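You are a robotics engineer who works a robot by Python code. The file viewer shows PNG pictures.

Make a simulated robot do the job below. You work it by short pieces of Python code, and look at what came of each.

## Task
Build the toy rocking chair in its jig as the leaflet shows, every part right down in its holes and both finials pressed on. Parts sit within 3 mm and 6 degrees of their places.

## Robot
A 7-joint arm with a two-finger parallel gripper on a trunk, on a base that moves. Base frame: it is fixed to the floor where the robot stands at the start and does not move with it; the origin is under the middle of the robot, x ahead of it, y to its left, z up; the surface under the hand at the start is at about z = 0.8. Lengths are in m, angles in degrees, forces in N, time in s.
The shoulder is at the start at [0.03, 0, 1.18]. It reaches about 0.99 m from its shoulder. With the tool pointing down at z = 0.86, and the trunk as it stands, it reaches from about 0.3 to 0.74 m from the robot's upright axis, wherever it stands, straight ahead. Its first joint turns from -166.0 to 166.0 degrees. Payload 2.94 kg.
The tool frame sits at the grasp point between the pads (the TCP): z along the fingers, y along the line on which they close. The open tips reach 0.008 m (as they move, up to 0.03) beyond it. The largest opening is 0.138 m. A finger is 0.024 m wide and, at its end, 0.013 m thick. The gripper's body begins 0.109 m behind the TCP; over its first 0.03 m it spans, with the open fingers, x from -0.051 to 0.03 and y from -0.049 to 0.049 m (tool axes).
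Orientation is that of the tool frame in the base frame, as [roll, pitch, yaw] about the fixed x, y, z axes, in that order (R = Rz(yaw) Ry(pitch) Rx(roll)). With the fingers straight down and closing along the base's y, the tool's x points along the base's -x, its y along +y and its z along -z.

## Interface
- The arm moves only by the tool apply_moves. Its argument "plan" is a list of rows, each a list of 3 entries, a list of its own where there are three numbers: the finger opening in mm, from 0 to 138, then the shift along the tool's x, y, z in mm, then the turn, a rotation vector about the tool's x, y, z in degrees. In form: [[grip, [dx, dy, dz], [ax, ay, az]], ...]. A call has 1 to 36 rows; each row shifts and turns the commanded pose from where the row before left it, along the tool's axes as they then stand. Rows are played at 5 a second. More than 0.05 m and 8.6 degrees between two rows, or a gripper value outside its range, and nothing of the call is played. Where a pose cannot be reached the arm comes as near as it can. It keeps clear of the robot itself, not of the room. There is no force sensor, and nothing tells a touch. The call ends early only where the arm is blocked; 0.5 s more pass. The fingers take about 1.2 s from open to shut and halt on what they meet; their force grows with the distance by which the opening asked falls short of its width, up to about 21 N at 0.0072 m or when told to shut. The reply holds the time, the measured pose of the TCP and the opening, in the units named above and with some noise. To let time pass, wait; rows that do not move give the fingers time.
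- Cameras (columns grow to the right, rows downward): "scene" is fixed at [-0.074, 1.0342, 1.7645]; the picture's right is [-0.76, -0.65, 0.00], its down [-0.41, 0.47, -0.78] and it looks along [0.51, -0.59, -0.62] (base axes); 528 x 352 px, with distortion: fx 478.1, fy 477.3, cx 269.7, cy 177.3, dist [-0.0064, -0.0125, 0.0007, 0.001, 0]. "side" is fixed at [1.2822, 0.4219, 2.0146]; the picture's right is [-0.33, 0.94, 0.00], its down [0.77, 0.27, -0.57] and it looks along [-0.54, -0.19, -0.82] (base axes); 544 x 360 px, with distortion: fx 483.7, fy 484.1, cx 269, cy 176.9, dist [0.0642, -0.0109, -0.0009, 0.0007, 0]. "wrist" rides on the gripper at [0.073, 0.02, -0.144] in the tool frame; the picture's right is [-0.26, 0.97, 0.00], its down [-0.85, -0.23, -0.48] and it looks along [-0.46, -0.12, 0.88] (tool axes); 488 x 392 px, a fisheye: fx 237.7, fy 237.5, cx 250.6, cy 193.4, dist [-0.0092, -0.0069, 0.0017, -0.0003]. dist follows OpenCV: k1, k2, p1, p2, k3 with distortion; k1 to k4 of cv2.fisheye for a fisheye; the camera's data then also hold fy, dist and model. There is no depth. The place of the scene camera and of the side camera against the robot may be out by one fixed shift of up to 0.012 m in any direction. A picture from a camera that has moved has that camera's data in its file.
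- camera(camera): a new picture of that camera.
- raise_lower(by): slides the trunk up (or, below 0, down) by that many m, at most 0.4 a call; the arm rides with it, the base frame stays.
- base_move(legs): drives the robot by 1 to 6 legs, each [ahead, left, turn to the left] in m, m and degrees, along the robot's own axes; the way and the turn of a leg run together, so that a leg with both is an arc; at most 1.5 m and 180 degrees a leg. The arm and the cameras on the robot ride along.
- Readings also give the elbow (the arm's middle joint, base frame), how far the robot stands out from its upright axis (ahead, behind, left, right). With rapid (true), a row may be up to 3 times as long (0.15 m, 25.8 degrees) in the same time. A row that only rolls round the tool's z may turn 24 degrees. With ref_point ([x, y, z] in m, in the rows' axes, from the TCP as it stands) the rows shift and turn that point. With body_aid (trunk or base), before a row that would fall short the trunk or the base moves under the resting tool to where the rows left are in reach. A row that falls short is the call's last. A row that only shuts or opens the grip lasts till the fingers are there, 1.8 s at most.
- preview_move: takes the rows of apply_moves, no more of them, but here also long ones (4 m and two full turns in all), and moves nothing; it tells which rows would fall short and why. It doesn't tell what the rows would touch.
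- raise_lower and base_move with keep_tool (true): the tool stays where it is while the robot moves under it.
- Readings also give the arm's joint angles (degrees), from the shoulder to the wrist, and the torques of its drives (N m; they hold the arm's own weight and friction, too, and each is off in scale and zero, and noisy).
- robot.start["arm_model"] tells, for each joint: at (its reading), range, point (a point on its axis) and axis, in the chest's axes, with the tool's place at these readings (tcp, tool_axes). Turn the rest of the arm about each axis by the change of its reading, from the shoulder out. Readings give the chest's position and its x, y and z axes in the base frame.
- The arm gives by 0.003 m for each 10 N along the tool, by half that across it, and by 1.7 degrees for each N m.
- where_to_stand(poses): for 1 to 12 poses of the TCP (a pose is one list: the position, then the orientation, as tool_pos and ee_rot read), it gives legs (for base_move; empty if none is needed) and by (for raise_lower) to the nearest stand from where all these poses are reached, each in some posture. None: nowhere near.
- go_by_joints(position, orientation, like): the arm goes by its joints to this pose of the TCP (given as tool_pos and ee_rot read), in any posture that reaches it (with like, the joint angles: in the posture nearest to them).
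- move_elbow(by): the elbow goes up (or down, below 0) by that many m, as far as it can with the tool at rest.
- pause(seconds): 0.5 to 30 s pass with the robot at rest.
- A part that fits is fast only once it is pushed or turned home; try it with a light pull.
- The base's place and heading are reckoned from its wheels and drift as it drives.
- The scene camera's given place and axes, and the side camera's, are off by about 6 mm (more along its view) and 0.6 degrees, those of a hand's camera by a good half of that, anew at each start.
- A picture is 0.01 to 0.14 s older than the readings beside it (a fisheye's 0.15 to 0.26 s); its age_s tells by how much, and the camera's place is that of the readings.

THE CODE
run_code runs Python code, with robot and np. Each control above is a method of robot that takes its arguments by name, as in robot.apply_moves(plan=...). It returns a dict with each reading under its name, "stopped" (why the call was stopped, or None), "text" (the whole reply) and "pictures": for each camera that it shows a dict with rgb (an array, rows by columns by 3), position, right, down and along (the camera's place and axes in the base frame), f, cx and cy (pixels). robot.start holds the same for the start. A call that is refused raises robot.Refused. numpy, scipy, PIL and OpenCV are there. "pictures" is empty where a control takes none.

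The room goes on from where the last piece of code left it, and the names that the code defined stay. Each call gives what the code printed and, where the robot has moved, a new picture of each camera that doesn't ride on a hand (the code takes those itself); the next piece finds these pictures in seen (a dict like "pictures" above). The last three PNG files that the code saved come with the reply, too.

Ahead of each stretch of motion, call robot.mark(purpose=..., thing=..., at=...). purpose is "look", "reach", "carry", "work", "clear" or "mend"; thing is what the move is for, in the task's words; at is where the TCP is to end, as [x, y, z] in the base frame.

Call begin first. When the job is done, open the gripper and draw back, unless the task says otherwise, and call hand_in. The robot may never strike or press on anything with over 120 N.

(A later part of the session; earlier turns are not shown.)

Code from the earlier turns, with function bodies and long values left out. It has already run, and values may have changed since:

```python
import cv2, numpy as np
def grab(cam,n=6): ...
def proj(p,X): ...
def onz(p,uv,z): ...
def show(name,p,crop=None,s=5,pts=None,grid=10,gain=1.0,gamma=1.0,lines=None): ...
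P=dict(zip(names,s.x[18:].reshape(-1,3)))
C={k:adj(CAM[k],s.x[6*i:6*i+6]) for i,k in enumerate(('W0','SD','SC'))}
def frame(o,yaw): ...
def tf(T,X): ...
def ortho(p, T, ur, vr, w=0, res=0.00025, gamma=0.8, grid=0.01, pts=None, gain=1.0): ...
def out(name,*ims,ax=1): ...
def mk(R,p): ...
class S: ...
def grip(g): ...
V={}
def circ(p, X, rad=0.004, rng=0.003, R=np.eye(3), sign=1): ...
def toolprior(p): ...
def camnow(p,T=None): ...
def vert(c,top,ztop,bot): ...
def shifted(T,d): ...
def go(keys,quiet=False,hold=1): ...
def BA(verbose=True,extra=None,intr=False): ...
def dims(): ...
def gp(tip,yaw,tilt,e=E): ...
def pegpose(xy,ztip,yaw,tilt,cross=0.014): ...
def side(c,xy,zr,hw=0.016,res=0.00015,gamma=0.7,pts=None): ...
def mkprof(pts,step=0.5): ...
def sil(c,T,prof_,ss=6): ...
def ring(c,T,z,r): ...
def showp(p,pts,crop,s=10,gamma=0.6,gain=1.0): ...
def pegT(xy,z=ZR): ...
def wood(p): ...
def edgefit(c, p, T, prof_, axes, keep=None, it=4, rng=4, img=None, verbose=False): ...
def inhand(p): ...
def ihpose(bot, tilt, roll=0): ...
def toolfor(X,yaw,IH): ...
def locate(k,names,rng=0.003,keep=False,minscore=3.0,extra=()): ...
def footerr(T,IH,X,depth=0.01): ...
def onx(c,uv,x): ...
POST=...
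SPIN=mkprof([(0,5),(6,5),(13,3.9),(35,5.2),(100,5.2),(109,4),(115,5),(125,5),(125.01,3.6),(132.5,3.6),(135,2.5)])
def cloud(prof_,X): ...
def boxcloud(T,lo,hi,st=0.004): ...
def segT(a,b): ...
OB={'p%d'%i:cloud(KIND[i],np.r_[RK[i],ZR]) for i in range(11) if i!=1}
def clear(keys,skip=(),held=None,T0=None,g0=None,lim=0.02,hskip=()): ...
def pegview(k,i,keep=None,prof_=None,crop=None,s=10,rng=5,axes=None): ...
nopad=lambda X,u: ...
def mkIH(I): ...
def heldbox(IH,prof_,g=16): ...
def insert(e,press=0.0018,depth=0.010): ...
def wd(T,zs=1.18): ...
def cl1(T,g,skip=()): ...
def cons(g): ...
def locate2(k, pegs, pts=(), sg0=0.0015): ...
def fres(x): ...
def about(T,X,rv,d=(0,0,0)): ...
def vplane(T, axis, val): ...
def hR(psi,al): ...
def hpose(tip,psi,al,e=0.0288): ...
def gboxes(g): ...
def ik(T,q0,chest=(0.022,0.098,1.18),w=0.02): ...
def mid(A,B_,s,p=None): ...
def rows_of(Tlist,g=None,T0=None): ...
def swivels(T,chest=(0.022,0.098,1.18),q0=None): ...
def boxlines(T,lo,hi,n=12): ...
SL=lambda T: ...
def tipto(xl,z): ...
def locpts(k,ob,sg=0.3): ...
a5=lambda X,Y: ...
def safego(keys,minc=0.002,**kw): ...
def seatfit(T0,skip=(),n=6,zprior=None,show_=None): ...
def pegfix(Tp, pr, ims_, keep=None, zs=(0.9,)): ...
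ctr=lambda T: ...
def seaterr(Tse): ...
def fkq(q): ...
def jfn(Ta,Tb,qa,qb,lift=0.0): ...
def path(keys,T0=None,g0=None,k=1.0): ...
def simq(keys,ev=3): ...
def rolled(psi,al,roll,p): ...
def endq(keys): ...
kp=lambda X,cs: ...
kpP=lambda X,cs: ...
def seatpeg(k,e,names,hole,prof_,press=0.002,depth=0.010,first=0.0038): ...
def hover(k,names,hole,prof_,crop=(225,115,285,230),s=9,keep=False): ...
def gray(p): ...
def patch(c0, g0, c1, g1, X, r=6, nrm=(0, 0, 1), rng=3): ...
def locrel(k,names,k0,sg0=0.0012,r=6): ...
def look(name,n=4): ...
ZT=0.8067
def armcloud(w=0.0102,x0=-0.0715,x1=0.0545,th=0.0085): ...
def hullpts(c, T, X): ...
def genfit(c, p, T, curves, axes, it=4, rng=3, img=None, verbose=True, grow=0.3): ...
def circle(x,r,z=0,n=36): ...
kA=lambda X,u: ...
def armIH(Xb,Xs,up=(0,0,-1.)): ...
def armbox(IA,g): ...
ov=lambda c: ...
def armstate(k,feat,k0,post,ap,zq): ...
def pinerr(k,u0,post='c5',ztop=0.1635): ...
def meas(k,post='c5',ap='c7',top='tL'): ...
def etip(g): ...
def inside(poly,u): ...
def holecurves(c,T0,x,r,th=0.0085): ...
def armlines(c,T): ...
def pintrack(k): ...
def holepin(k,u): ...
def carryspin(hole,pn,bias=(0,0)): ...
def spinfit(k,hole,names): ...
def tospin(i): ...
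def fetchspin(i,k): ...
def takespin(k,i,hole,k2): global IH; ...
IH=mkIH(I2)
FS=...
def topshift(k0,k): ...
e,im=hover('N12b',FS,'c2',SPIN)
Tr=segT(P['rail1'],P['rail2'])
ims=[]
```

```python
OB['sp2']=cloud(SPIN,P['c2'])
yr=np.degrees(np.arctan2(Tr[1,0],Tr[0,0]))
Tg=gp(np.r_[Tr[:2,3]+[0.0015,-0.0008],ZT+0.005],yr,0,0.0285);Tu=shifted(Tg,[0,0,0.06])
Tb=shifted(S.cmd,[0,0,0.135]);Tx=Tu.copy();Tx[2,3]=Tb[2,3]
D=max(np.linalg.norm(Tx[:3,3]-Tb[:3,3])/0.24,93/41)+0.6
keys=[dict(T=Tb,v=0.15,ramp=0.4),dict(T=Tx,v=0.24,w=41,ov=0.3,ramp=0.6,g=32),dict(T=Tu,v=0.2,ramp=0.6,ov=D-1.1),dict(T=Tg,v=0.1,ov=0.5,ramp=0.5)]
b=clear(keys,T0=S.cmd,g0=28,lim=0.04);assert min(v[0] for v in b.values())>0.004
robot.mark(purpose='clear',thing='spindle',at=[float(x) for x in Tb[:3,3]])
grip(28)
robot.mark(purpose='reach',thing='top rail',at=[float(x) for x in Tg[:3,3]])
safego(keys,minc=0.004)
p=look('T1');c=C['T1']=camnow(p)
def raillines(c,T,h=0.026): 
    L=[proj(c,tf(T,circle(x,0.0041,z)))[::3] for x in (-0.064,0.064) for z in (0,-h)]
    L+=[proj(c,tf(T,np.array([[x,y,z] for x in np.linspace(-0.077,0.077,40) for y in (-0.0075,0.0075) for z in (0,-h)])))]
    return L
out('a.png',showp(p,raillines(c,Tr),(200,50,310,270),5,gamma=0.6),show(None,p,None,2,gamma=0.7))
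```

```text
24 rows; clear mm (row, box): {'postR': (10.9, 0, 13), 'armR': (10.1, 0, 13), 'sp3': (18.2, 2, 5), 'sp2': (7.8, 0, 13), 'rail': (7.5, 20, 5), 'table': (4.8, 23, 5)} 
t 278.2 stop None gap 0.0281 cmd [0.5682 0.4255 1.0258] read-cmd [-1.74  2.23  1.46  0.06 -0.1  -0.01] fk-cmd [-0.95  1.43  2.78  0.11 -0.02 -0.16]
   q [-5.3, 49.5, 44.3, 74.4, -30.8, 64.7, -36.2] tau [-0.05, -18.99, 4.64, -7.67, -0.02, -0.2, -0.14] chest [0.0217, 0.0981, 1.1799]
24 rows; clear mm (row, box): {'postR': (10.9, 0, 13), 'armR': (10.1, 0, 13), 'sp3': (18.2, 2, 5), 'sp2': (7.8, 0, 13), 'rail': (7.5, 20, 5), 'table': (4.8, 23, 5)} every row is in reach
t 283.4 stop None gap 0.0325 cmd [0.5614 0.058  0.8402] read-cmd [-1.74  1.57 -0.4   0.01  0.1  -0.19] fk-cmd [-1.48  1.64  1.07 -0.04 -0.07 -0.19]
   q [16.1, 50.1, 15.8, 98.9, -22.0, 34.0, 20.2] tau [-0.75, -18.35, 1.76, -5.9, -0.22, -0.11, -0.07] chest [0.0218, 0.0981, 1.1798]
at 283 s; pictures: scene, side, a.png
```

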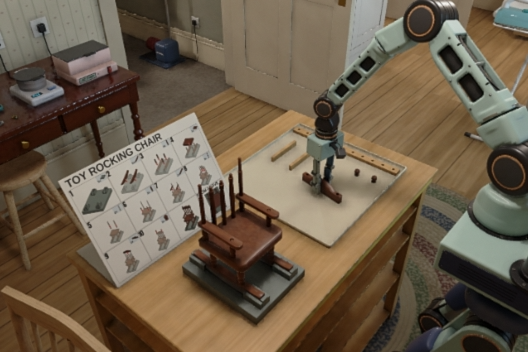

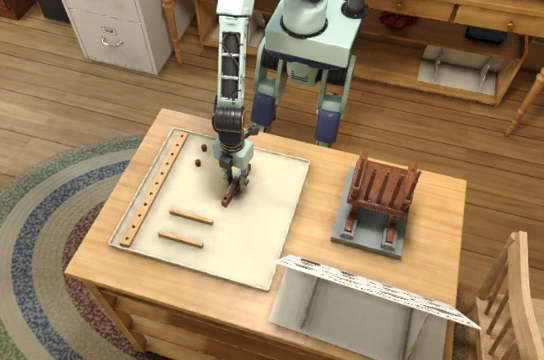

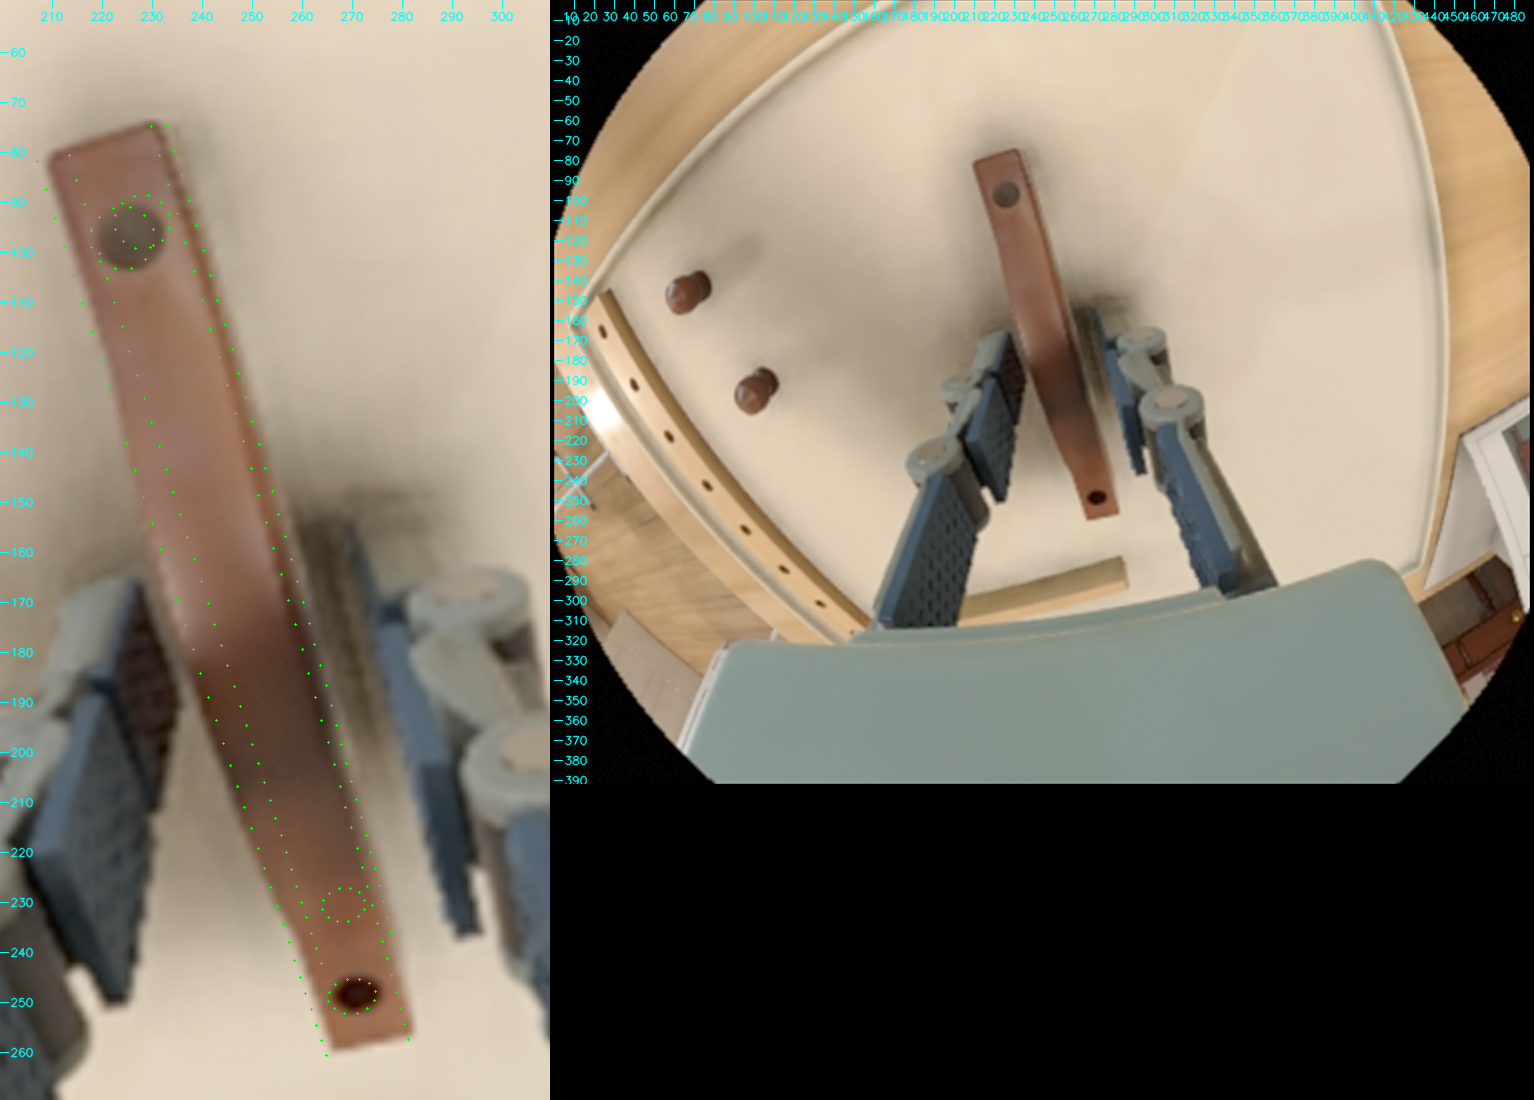

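```python
ch=inhand(p)
un=circ(c,onz(c,[225.6,97],0.8327),0.0041,0.001)[1];uf=circ(c,onz(c,[270.7,248.4],0.8327),0.0041,0.001)[1];print(un,uf)
for z in (0.006,0.007,0.008,0.009,0.010):
    Xn,Xf=onz(ch,un,z),onz(ch,uf,z);print(z,np.round(Xn*1000,1),np.round(Xf*1000,1),round(np.linalg.norm(Xn-Xf)*1000,2))
print(np.round(np.linalg.inv(toolprior(p))@Tr,4))
grip(0)
p=look('T2');ch=inhand(p)
out('a.png',show(None,V['T1'],(205,65,245,115),14,gamma=0.6),show(None,p,(205,65,245,115),14,gamma=0.6),show(None,p,(245,215,295,270),12,gamma=0.6))
```

```text
[225.8498  97.2854] [271.0382 248.4463]
0.006 [64.1  0.3  6. ] [-61.4   0.8   6. ] 125.49
0.007 [64.   0.1  7. ] [-62.3   0.7   7. ] 126.32
0.008 [63.9  0.   8. ] [-63.2   0.5   8. ] 127.16
0.009 [63.9 -0.1  9. ] [-64.1   0.4   9. ] 127.99
0.01 [63.8 -0.2 10. ] [-65.    0.3  10. ] 128.82
[[-1.      0.0046 -0.0003  0.0003]
 [ 0.0046  1.     -0.001  -0.0008]
 [ 0.0003 -0.001  -1.      0.0083]
 [ 0.      0.      0.      1.    ]]
t 284.2 stop None gap 0.0159 cmd [0.5614 0.058  0.8402] read-cmd [-1.84  1.67 -0.6   0.01  0.1  -0.19] fk-cmd [-1.65  0.64  0.93 -0.11 -0.04 -0.25]
   q [16.1, 50.1, 15.7, 98.9, -22.0, 34.0, 20.2] tau [-0.41, -18.43, 2.08, -6.07, -0.11, -0.02, -0.12] chest [0.0218, 0.0981, 1.1798]
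at 284 s; pictures: scene, side, a.png
```

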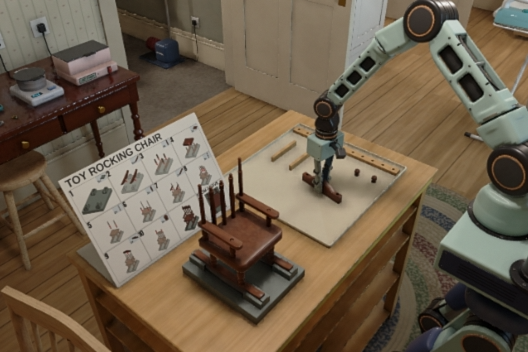

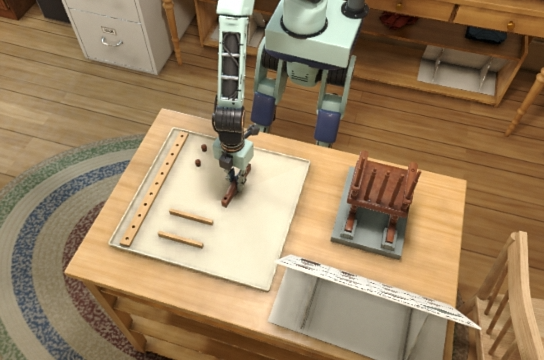

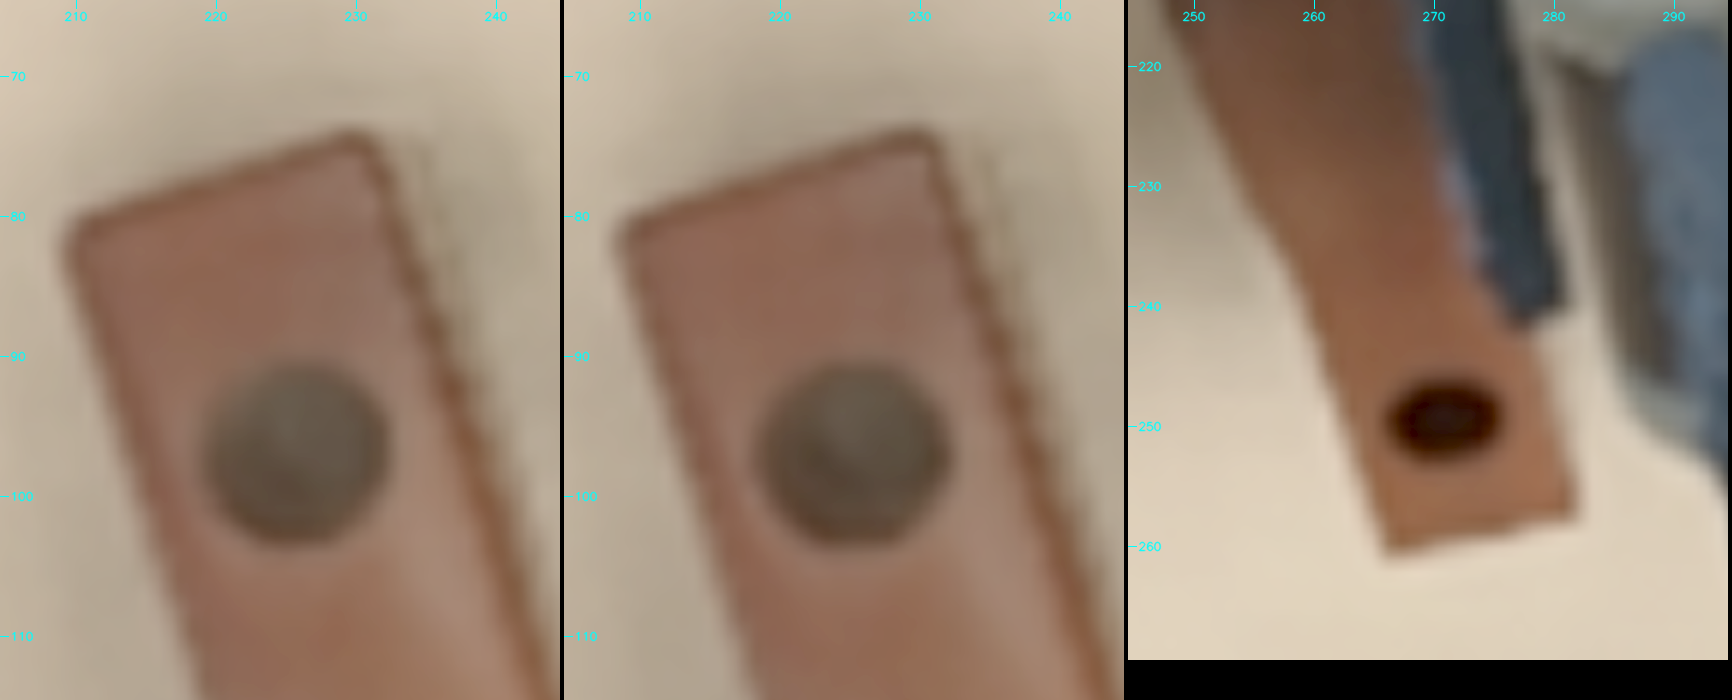

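```python
def railIH(k):
    p=V[k];ch=inhand(p)
    Xn,un,s1=circ(ch,onz(ch,[225.3,97.1],0.008),0.0041,0.001);Xf,uf,s2=circ(ch,onz(ch,[270.9,249.4],0.008),0.0041,0.001)
    zs=np.arange(0.004,0.012,0.0001);z=zs[np.argmin([abs(np.linalg.norm(onz(ch,un,z)-onz(ch,uf,z))-0.128) for z in zs])]
    print('holes',np.round(un,2),np.round(uf,2),round(s1,1),round(s2,1),np.round(onz(ch,un,z)*1000,1),np.round(onz(ch,uf,z)*1000,1));return armIH(onz(ch,uf,z),onz(ch,un,z))
IR=railIH('T2');HR=0.0265
OB.pop('rail',None)
TrC=segT(P['c1'],P['c5']);TrC[2,3]=P['c3'][2]+0.125+HR
uvec=-TrC[:3,1]
Th=shifted(TrC,uvec*0.024+[0,0,0.0387+0.012])@np.linalg.inv(IR);print(np.round(Th[:3,3],4),wd(Th))
def railbox(IR):
    q=tf(IR,np.array([[a,b,c] for a in (-0.077,0.077) for b in (-0.0075,0.0075) for c in (0.014,-HR)]));return [16,(q.min(0),q.max(0))]
T1=shifted(S.cmd,[0,0,0.03]);T2=T1.copy();T2[2,3]=Th[2,3]+0.006
keys=[dict(T=T1,v=0.08,ramp=0.3),dict(T=T2,v=0.2,ov=0.3),dict(T=shifted(Th,[0,0,0.006]),v=0.2,w=41,ov=1.55,ramp=0.6),dict(T=Th,v=0.05,ov=0.4)]
robot.mark(purpose='carry',thing='top rail',at=[float(x) for x in (TrC@np.linalg.inv(IR))[:3,3]])
safego(keys,held=railbox(IR),minc=0.008,lim=0.05,skip=('table',))
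p=look('T3');c=camnow(p)
for i in (2,3,4): P['t%d'%i]=P['c%d'%i]+[0,0,0.135]
ov2=lambda c:[sil(c,frame(P[h],0),pr)[::14] for h,pr in (('c1',POST),('c5',POST),('c2',SPIN),('c3',SPIN),('c4',SPIN))]
out('a.png',showp(p,ov2(c),(190,50,380,270),5,gamma=0.7))
```

```text
holes [225.28  97.17] [270.95 249.64] 5.6 6.5 [64.2 -0.2  7.2] [-63.8   0.3   7.2]
[0.5922 0.4616 1.1554] 0.6963265272472087
22 rows; clear mm (row, box): {'postR': (19.0, 21, 21), 'sp2': (42.9, 21, 21), 'postL': (18.5, 21, 21), 'sp3': (42.9, 21, 21), 'sp4': (42.9, 21, 21)} every row is in reach
t 289.1 stop None gap 0.0159 cmd [0.5922 0.4616 1.1554] read-cmd [-1.89  1.51  0.03  0.1   0.   -0.31] fk-cmd [-1.26  1.1   1.45  0.07 -0.   -0.22]
   q [-21.7, 55.2, 41.6, 35.8, -33.2, 95.9, -47.2] tau [0.01, -21.62, 3.0, -7.94, -0.09, 0.01, -0.14] chest [0.0219, 0.0981, 1.1797]
at 289 s; pictures: scene, side, a.png
```

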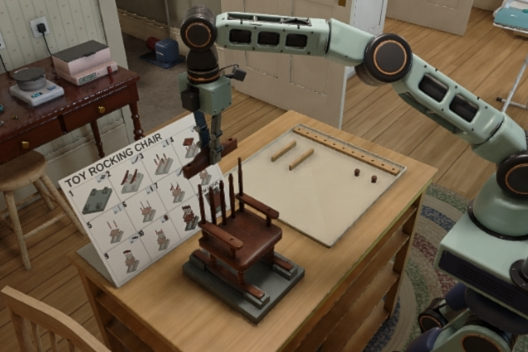

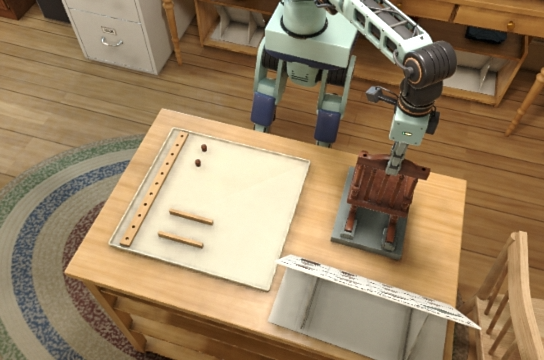

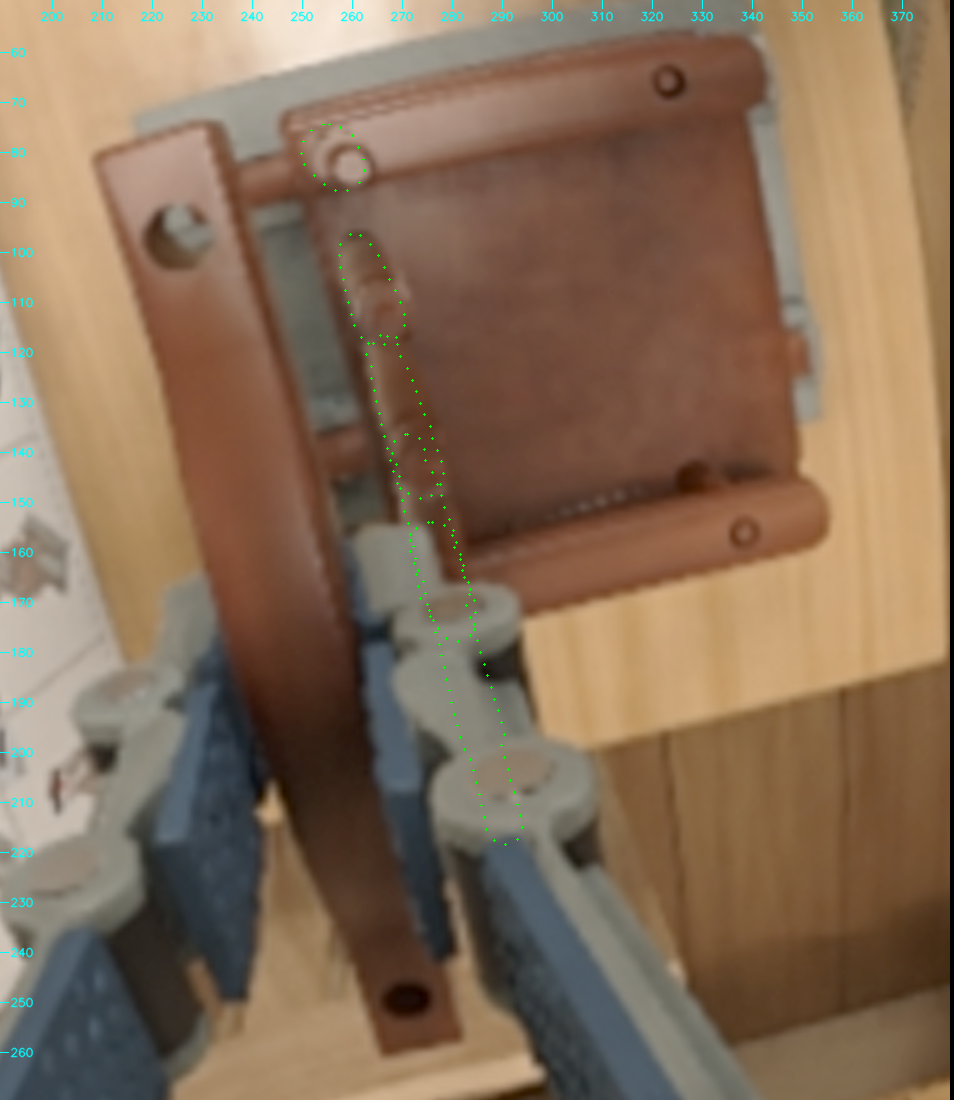

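```python
IR=railIH('T3')
P['aR']=onz(C['N10'],[336.4,92.3],P['aR'][2])*0.5+P['aR']*0.5
c=camnow(p);g1=gray(p);ob=[]
for n,u0 in (('aR',[323.3,65.6]),('aL',[338.6,156.2])): ob.append((n,circ(c,onz(c,u0,P[n][2]),0.003,0.001,sign=-1)[1]))
cN=C['N10']
for n,X in {'_armLend':onz(cN,[375,193],0.992),'_armRend':onz(cN,[362,84],0.992),'_jigRB':onz(cN,[193,91],0.828),'_armRback':onz(cN,[223,118],0.992)}.items():
    u,s_=patch(cN,gray(V['N10']),c,g1,X,7,rng=4);P[n]=X;print(n,np.round(u-proj(c,X),2),round(s_,2))
    if s_>0.88: ob.append((n,u))
T=locpts('T3',ob);c=C['T3']
X,u,s_=circ(c,onz(c,[259.7,83.2],P['tR'][2]),0.0028,0.001,sign=-1);print('pinR',u,s_,np.round((X-P['tR'])*1000,2));XR=X
out('a.png',showp(p,[[proj(c,P[n]) for n in ('tR','t2','t3')]],(245,70,290,160),12,gamma=0.5))
ims={'SC':grab('scene',8),'SD':grab('side',8)};o=[]
for k,im in ims.items():
    cc=C[k];us=proj(cc,np.array([P[n] for n in ('tR','t2','t3','t4','tL','c1','c5')]));lo=us.min(0)-12;hi=us.max(0)+12
    o.append(showp(im,[[u for u in us[:5]]]+[sil(cc,frame(P[h],0),pr)[::20] for h,pr in ()],(int(lo[0]),int(lo[1]),int(hi[0]),int(hi[1])),10,gamma=0.6))
out('b.png',*o)
```

```text
holes [225.05  96.8 ] [270.93 249.61] 5.8 4.8 [64.5 -0.2  6.9] [-63.5   0.3   6.9]
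_armLend [-1.59 -1.31] 0.63
_armRend [ 0.22 -0.72] 0.96
_jigRB [4.62 4.47] 0.59
_armRback [1.38 1.59] 0.35
T3 T-cmd [-0.74  1.94  0.15  0.15 -0.03 -0.29] T-prior [ 0.47  0.7  -0.85  0.   -0.02 -0.03] res [[-0.2, 0.1], [-0.0, -0.1], [0.3, 0.1]]
pinR [259.9175  83.1892] 6.7298727 [-1.11  0.89  0.  ]
at 289 s; pictures: a.png, b.png
```

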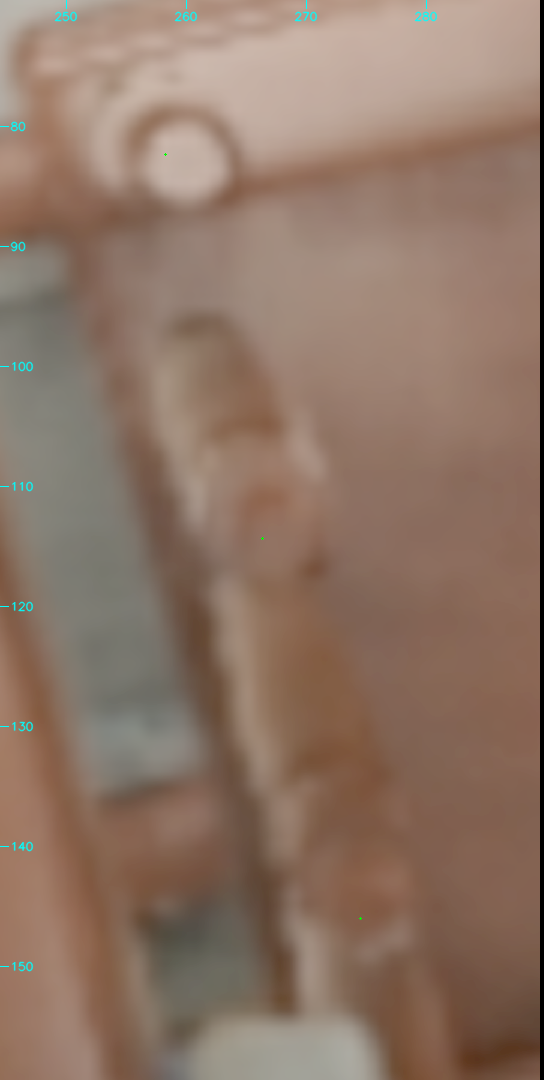

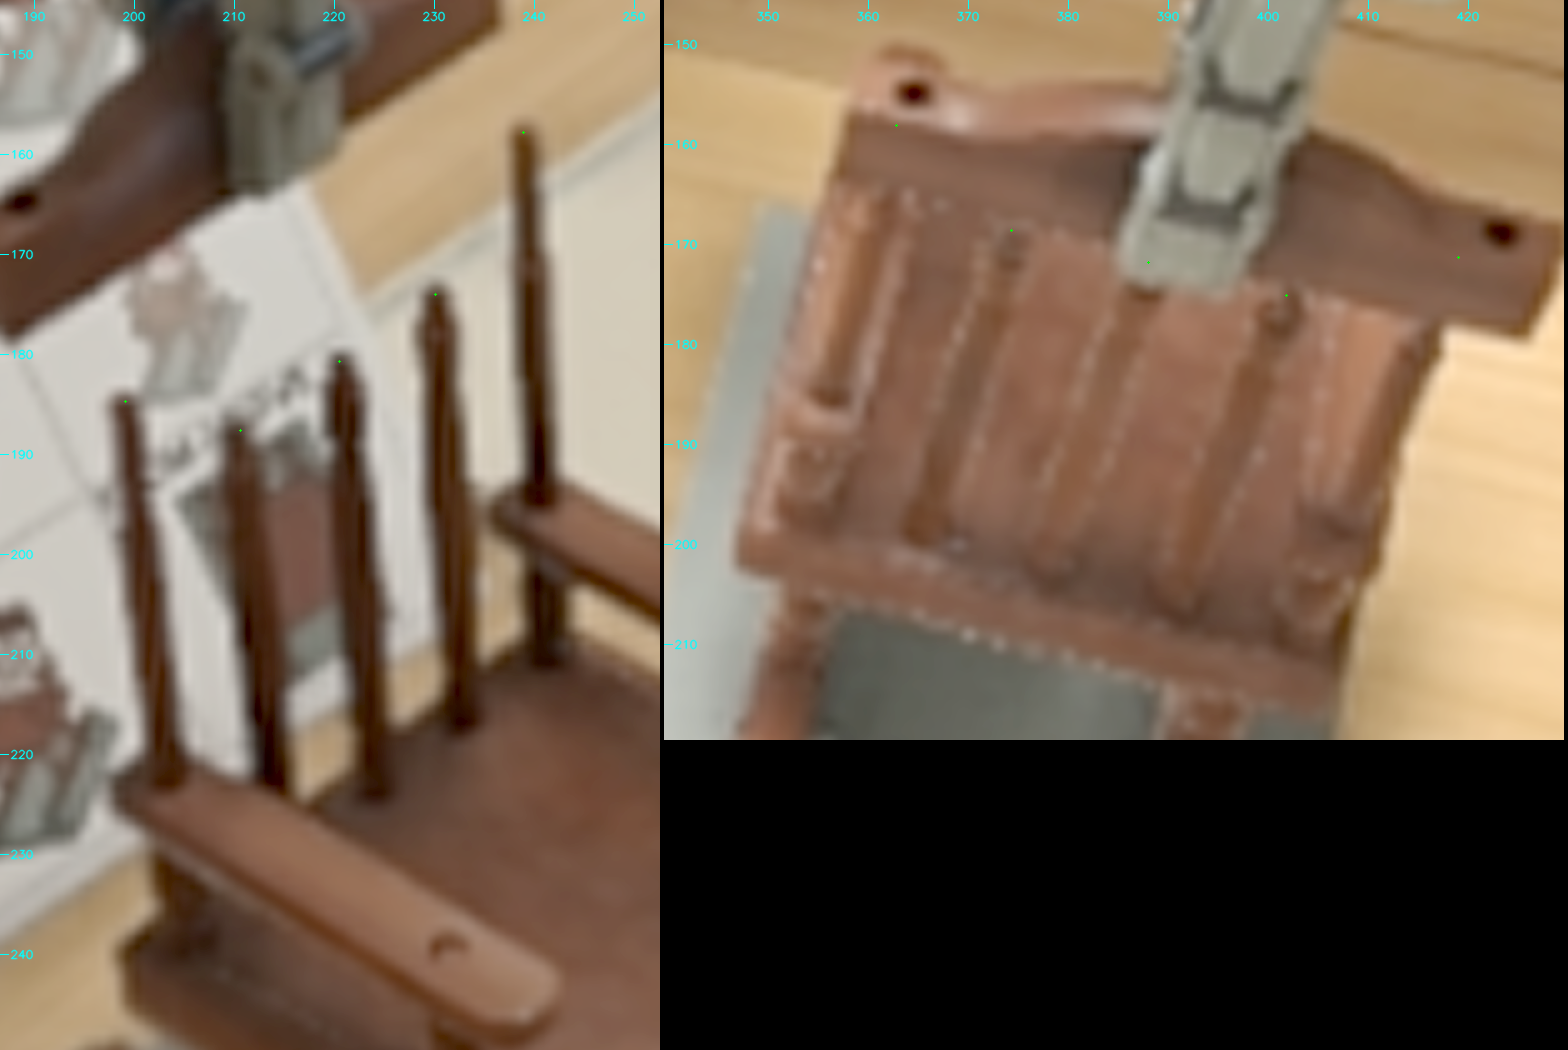

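```python
XL=P['tL']+[-0.0004,0.0004,0]
def railerr(T,XR_,XL_):
    F=T@IR;a=tf(F,[-0.064,0,-HR])-XR_;b=tf(F,[0.064,0,-HR])-XL_
    print('  right hole-pin',np.round(a*1000,2),'left',np.round(b*1000,2),'lean',np.round(np.degrees(F[:2,2]),2));return a,b
def railfix(a,b,dz):
    m=(a+b)/2;yaw=np.degrees(((b-a)@uvec)/0.128)
    return about(S.cmd,tf(S.cmd@IR,[0,0,-HR]),[0,0,yaw],[-m[0],-m[1],dz])
print(np.round(IR,4))
a,b=railerr(T,XR,XL)
Tn=railfix(a,b,-(a[2]+b[2])/2+0.0035)
go([dict(T=shifted(Tn,[0,0,0.007]),v=0.06,ramp=0.4),dict(T=Tn,v=0.025,ramp=0.3,ov=0.15)])
c3_=C['T3']
FT=['aR','aL',onz(c3_,[341,60],0.992),onz(c3_,[353,149],0.992),onz(c3_,[329,144],0.95),onz(c3_,[352,132],0.828),onz(c3_,[349,121],0.845)]
p=look('T4');T=locrel('T4',FT,'T3');a,b=railerr(T,XR,XL);c=C['T4'];ch=inhand(p)
out('a.png',showp(p,[ring(c,frame(XR,0),0,0.0028)[::3],proj(ch,tf(IR,circle(-0.064,0.0041,-HR)))[::3]],(210,80,245,115),20,gamma=0.5),show(None,p,(190,50,380,270),3.2,gamma=0.7))
```

```text
[[-1.      0.0042  0.      0.0005]
 [ 0.0042  1.      0.      0.    ]
 [ 0.      0.     -1.      0.0069]
 [ 0.      0.      0.      1.    ]]
  right hole-pin [24.08  1.76 12.57] left [23.96  2.27 12.73] lean [-0.03 -0.15]
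t 290.8 stop None gap 0.0159 cmd [0.5682 0.4596 1.1462] read-cmd [ 0.64  1.62  1.08  0.1   0.   -0.27] fk-cmd [-0.49  1.23  2.19  0.18  0.03 -0.19]
   q [-17.2, 50.5, 44.8, 48.9, -32.8, 90.2, -42.6] tau [-0.17, -20.46, 3.51, -8.23, -0.04, -0.06, -0.14] chest [0.0219, 0.0981, 1.1796]
T4 T-cmd [ 1.59  2.37  0.42 -0.01  0.5  -0.25] T-prior [ 1.38  0.79 -1.26 -0.13  0.45 -0.04] sd [0.76 0.38 0.63] 
   score [np.float64(0.98), np.float64(0.92), np.float64(0.79), np.float64(0.96), np.float64(0.95), np.float64(0.97), np.float64(0.67)] res [[0.1, -0.0], [-0.1, 0.1], [-0.3, 0.0], [0.1, -0.0], [1.9, -0.4]]
  right hole-pin [2.08 0.08 3.84] left [1.97 0.59 3.69] lean [0.5  0.01]
at 291 s; pictures: scene, side, a.png
```

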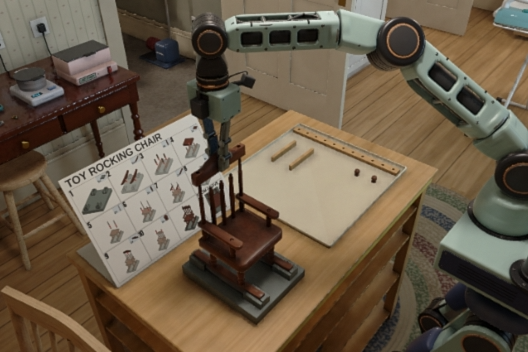

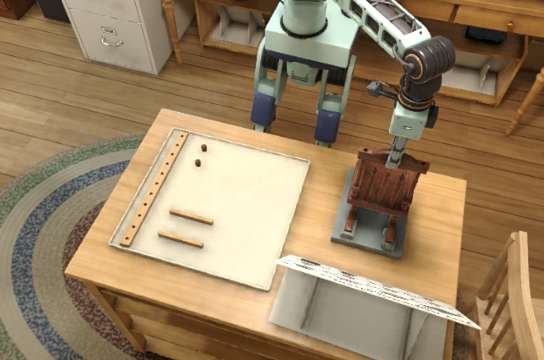

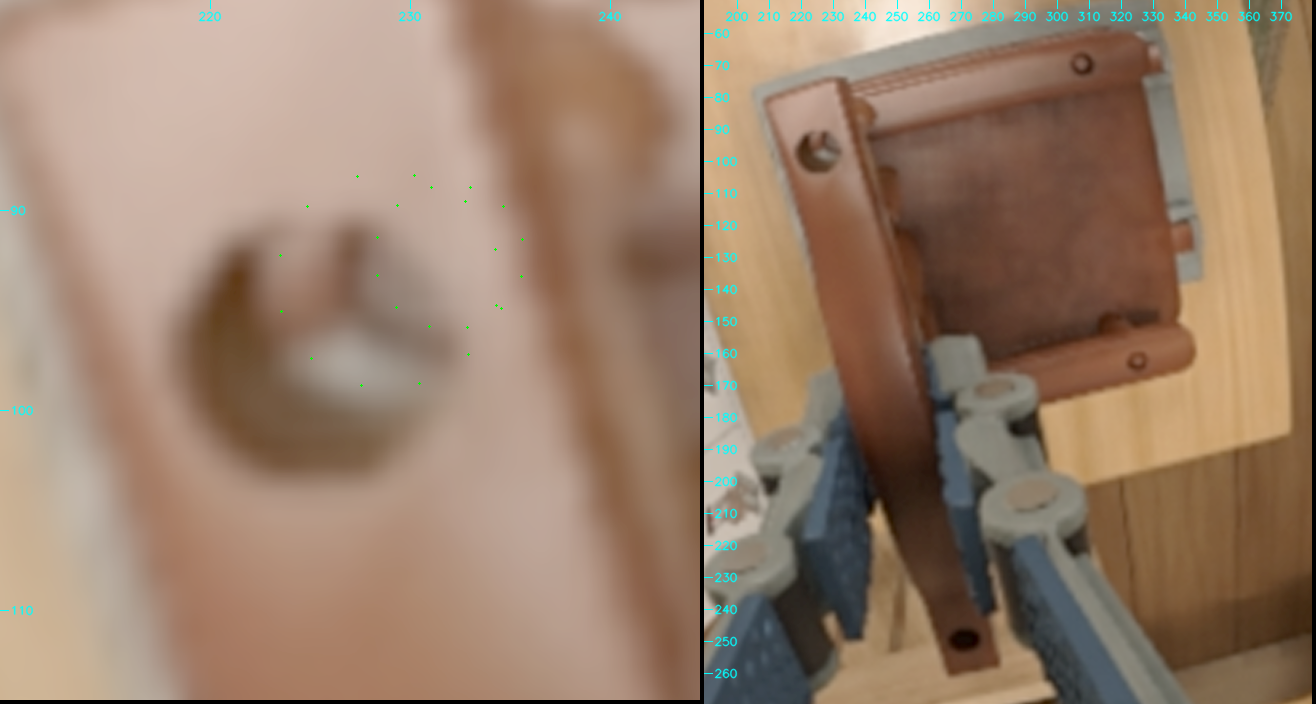

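```python
FT=['aR','aL',onz(c3_,[353,149],0.992),onz(c3_,[329,144],0.95),onz(c3_,[341,60],0.992)]
go([dict(T=shifted(S.cmd,[-0.0018,-0.0003,-0.002]),D=0.25,ramp=0.3)],hold=0)
def railview(k,k0):
    p=look(k);T=locrel(k,FT,k0);a,b=railerr(T,XR,XL);c=C[k];ch=inhand(p)
    out('a.png',showp(p,[ring(c,frame(XR,0),0,0.0028)[::3],proj(ch,tf(IR,circle(-0.064,0.0041,-HR)))[::3]],(210,80,245,115),20,gamma=0.5),show(None,p,(190,50,380,270),3.2,gamma=0.7));return a,b
V['T4']['T']=locrel('T4',FT,'T3');railerr(V['T4']['T'],XR,XL)
a,b=railview('T5','T3')
```

```text
t 291.6 stop None gap 0.0159 cmd [0.5664 0.4593 1.1442] read-cmd [-0.56  1.12  0.78  0.1   0.   -0.27] fk-cmd [-0.92  0.91  1.27  0.15  0.04 -0.23]
   q [-16.8, 50.1, 44.8, 50.3, -32.6, 89.4, -42.2] tau [-0.04, -20.94, 4.1, -7.83, -0.05, -0.08, -0.1] chest [0.0218, 0.0981, 1.1796]
T4 T-cmd [ 0.33  2.03  0.8   0.12  0.04 -0.31] T-prior [ 0.12  0.45 -0.88 -0.01 -0.02 -0.1 ] sd [0.27 0.29 0.5 ] 
   score [np.float64(0.98), np.float64(0.92), np.float64(0.96), np.float64(0.95), np.float64(0.79)] res [[0.0, -0.1], [-0.1, 0.1], [-0.2, 0.1], [0.4, -0.1]]
  right hole-pin [ 1.01 -0.19  4.1 ] left [1.05 0.33 4.19] lean [ 0.04 -0.12]
T5 T-cmd [ 0.31  2.17 -0.2   0.14  0.04 -0.29] T-prior [ 0.38  0.81 -1.51 -0.03 -0.   -0.04] sd [0.27 0.28 0.48] 
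   score [np.float64(0.97), np.float64(0.97), np.float64(0.96), np.float64(0.98), np.float64(0.78)] res [[-0.0, 0.0], [-0.2, 0.1], [-0.0, 0.1], [0.5, -0.3]]
  right hole-pin [-0.78 -0.33  1.07] left [-0.8   0.19  1.23] lean [ 0.04 -0.14]
at 292 s; pictures: scene, side, a.png
```

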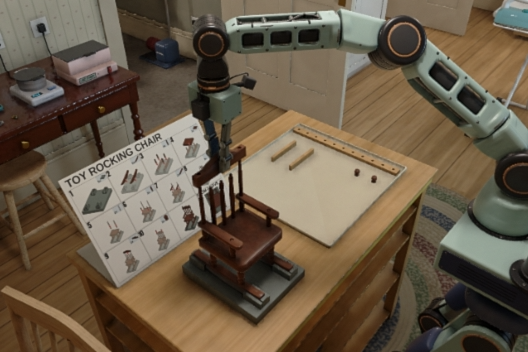

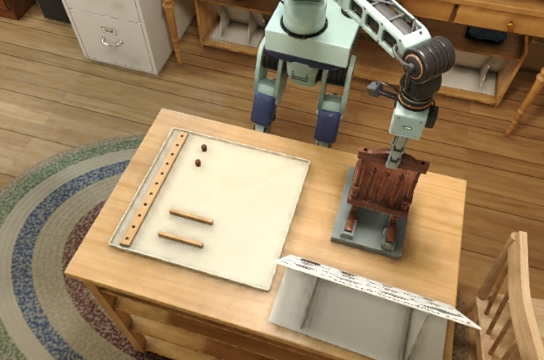

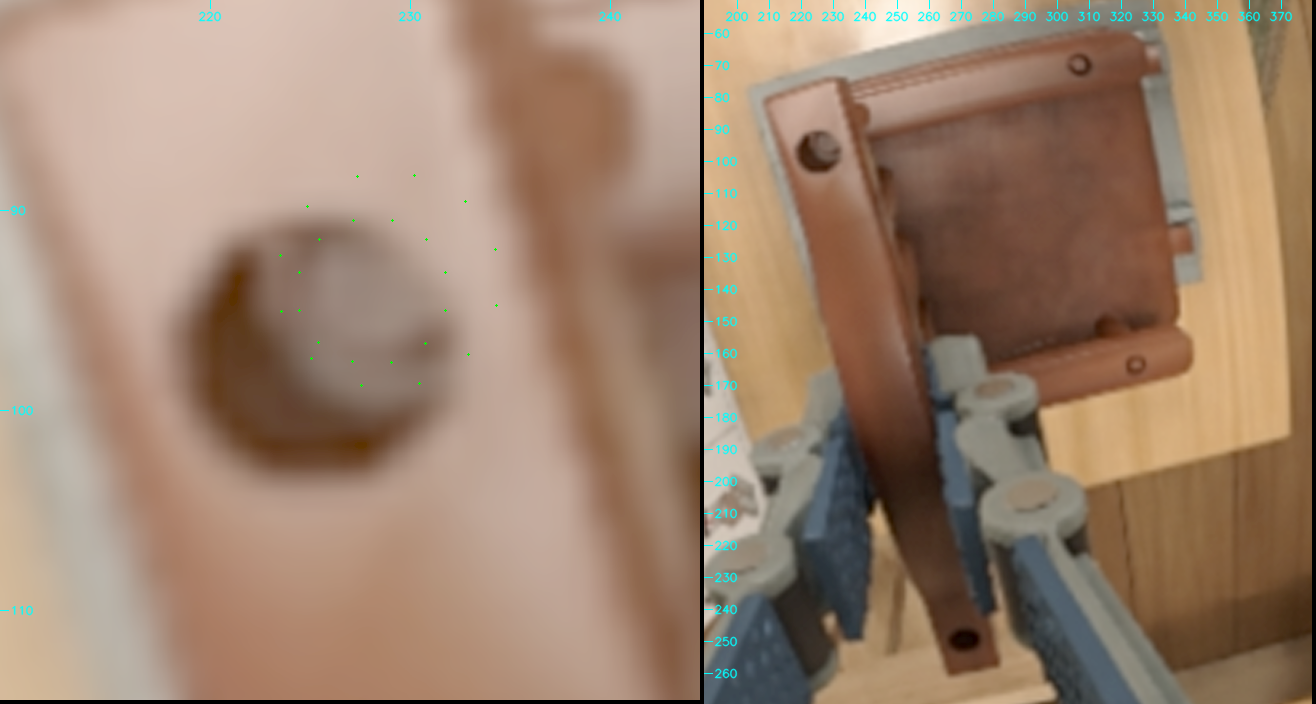

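```python
tau0=np.array(S.r['joint torques'])
go([dict(T=shifted(S.cmd,[0.0004,0.0001,-0.006]),v=0.012,ramp=0.3)],hold=0);print(np.array(S.r['joint torques'])-tau0)
a,b=railview('T6','T5');railIH('T6');
```

```text
t 292.7 stop None gap 0.0159 cmd [0.5668 0.4594 1.1382] read-cmd [-0.06  0.52  0.18  0.1   0.   -0.27] fk-cmd [-1.27  1.29  1.23  0.15  0.04 -0.21]
   q [-16.6, 50.2, 44.7, 51.2, -32.6, 88.5, -42.0] tau [-0.01, -20.82, 3.68, -7.67, -0.16, -0.13, -0.07] chest [0.0218, 0.0982, 1.1796]
[ 0.03  0.12 -0.42  0.16 -0.11 -0.05  0.03]
T6 T-cmd [-0.51  1.71  0.81  0.17  0.02 -0.28] T-prior [ 0.11  0.42 -0.78 -0.01 -0.02 -0.06] sd [0.24 0.26 0.4 ] 
   score [np.float64(0.98), np.float64(0.94), np.float64(0.99), np.float64(0.93), np.float64(0.94)] res [[0.0, -0.0], [0.1, -0.1], [-0.0, -0.1], [-0.1, 0.5], [0.0, -0.0]]
  right hole-pin [-1.19 -0.67 -3.95] left [-1.21 -0.16 -3.74] lean [ 0.02 -0.17]
holes [225.54  96.92] [270.95 249.64] 7.2 4.8 [64.3  0.   7.1] [-63.8   0.3   7.1]
at 293 s; pictures: scene, side, a.png
```

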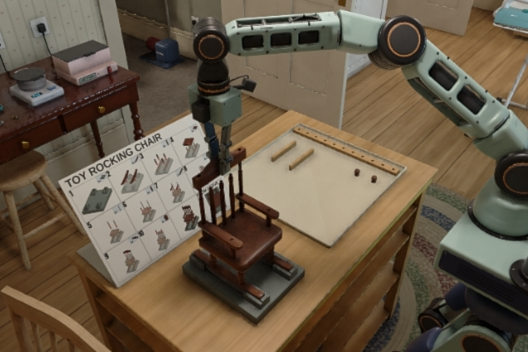

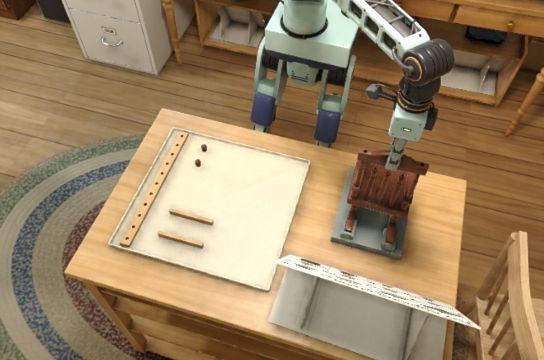

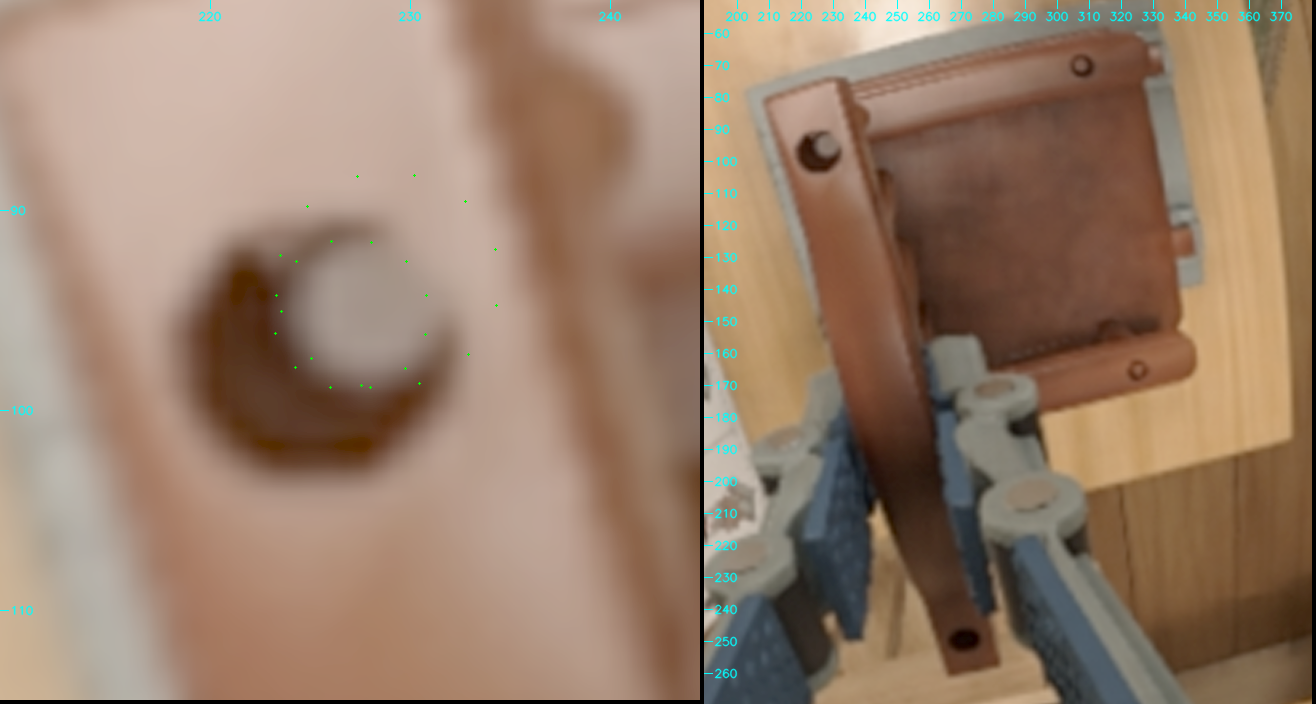

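```python
Tn=about(S.cmd,tf(S.cmd@IR,[0,0,-HR]),[0,0,0.3],[0.0016,-0.0002,-0.0215])
go([dict(T=Tn,v=0.03,ramp=0.4)],hold=0);print(np.array(S.r['joint torques'])-tau0)
a,b=railview('T7','T6')
def spinerr(T):
    F=T@IR;o=[tf(F,[x,0,-HR])-P['t%d'%i] for i,x in ((2,-0.032),(3,0),(4,0.032))];print('  hole-tip',[np.round(x*1000,2) for x in o]);return np.array(o)
es=spinerr(V['T7']['T'])
im=grab('scene',8);cc=C['SC'];F=V['T7']['T']@IR
out('b.png',showp(im,[proj(cc,np.array([P[n] for n in ('t2','t3','t4')])),proj(cc,tf(F,[[x,0.0075,-HR] for x in np.linspace(-0.077,0.077,30)]))],(185,145,255,215),12,gamma=0.55))
```

```text
t 294.2 stop None gap 0.0159 cmd [0.5684 0.4592 1.1167] read-cmd [ 0.54  2.72  1.68  0.09  0.2  -0.07] fk-cmd [-0.12  1.6   1.65 -0.01  0.08 -0.03]
   q [-16.2, 51.1, 44.2, 53.2, -32.9, 86.0, -42.1] tau [-0.61, -20.79, 3.87, -8.03, -0.23, -0.02, -0.07] chest [0.0219, 0.0983, 1.1796]
[-0.57  0.15 -0.23 -0.2  -0.18  0.06  0.03]
T7 T-cmd [-0.07  1.31  0.4   0.11  0.07 -0.11] T-prior [-0.37 -1.07 -1.42 -0.02 -0.09 -0.08] sd [0.23 0.25 0.45] 
   score [np.float64(0.97), np.float64(0.96), np.float64(0.99), np.float64(0.95), np.float64(0.83)] res [[-0.0, 0.0], [0.2, 0.2], [-0.0, -0.1], [-0.1, -0.2]]
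  right hole-pin [  1.35  -1.29 -25.79] left [  0.27  -0.81 -25.72] lean [ 0.07 -0.11]
  hole-tip [array([ 0.15, -0.4 ,  2.73]), array([ 0.06, -0.41,  2.74]), array([-0.04, -0.41,  2.76])]
at 294 s; pictures: scene, side, a.png, b.png
```

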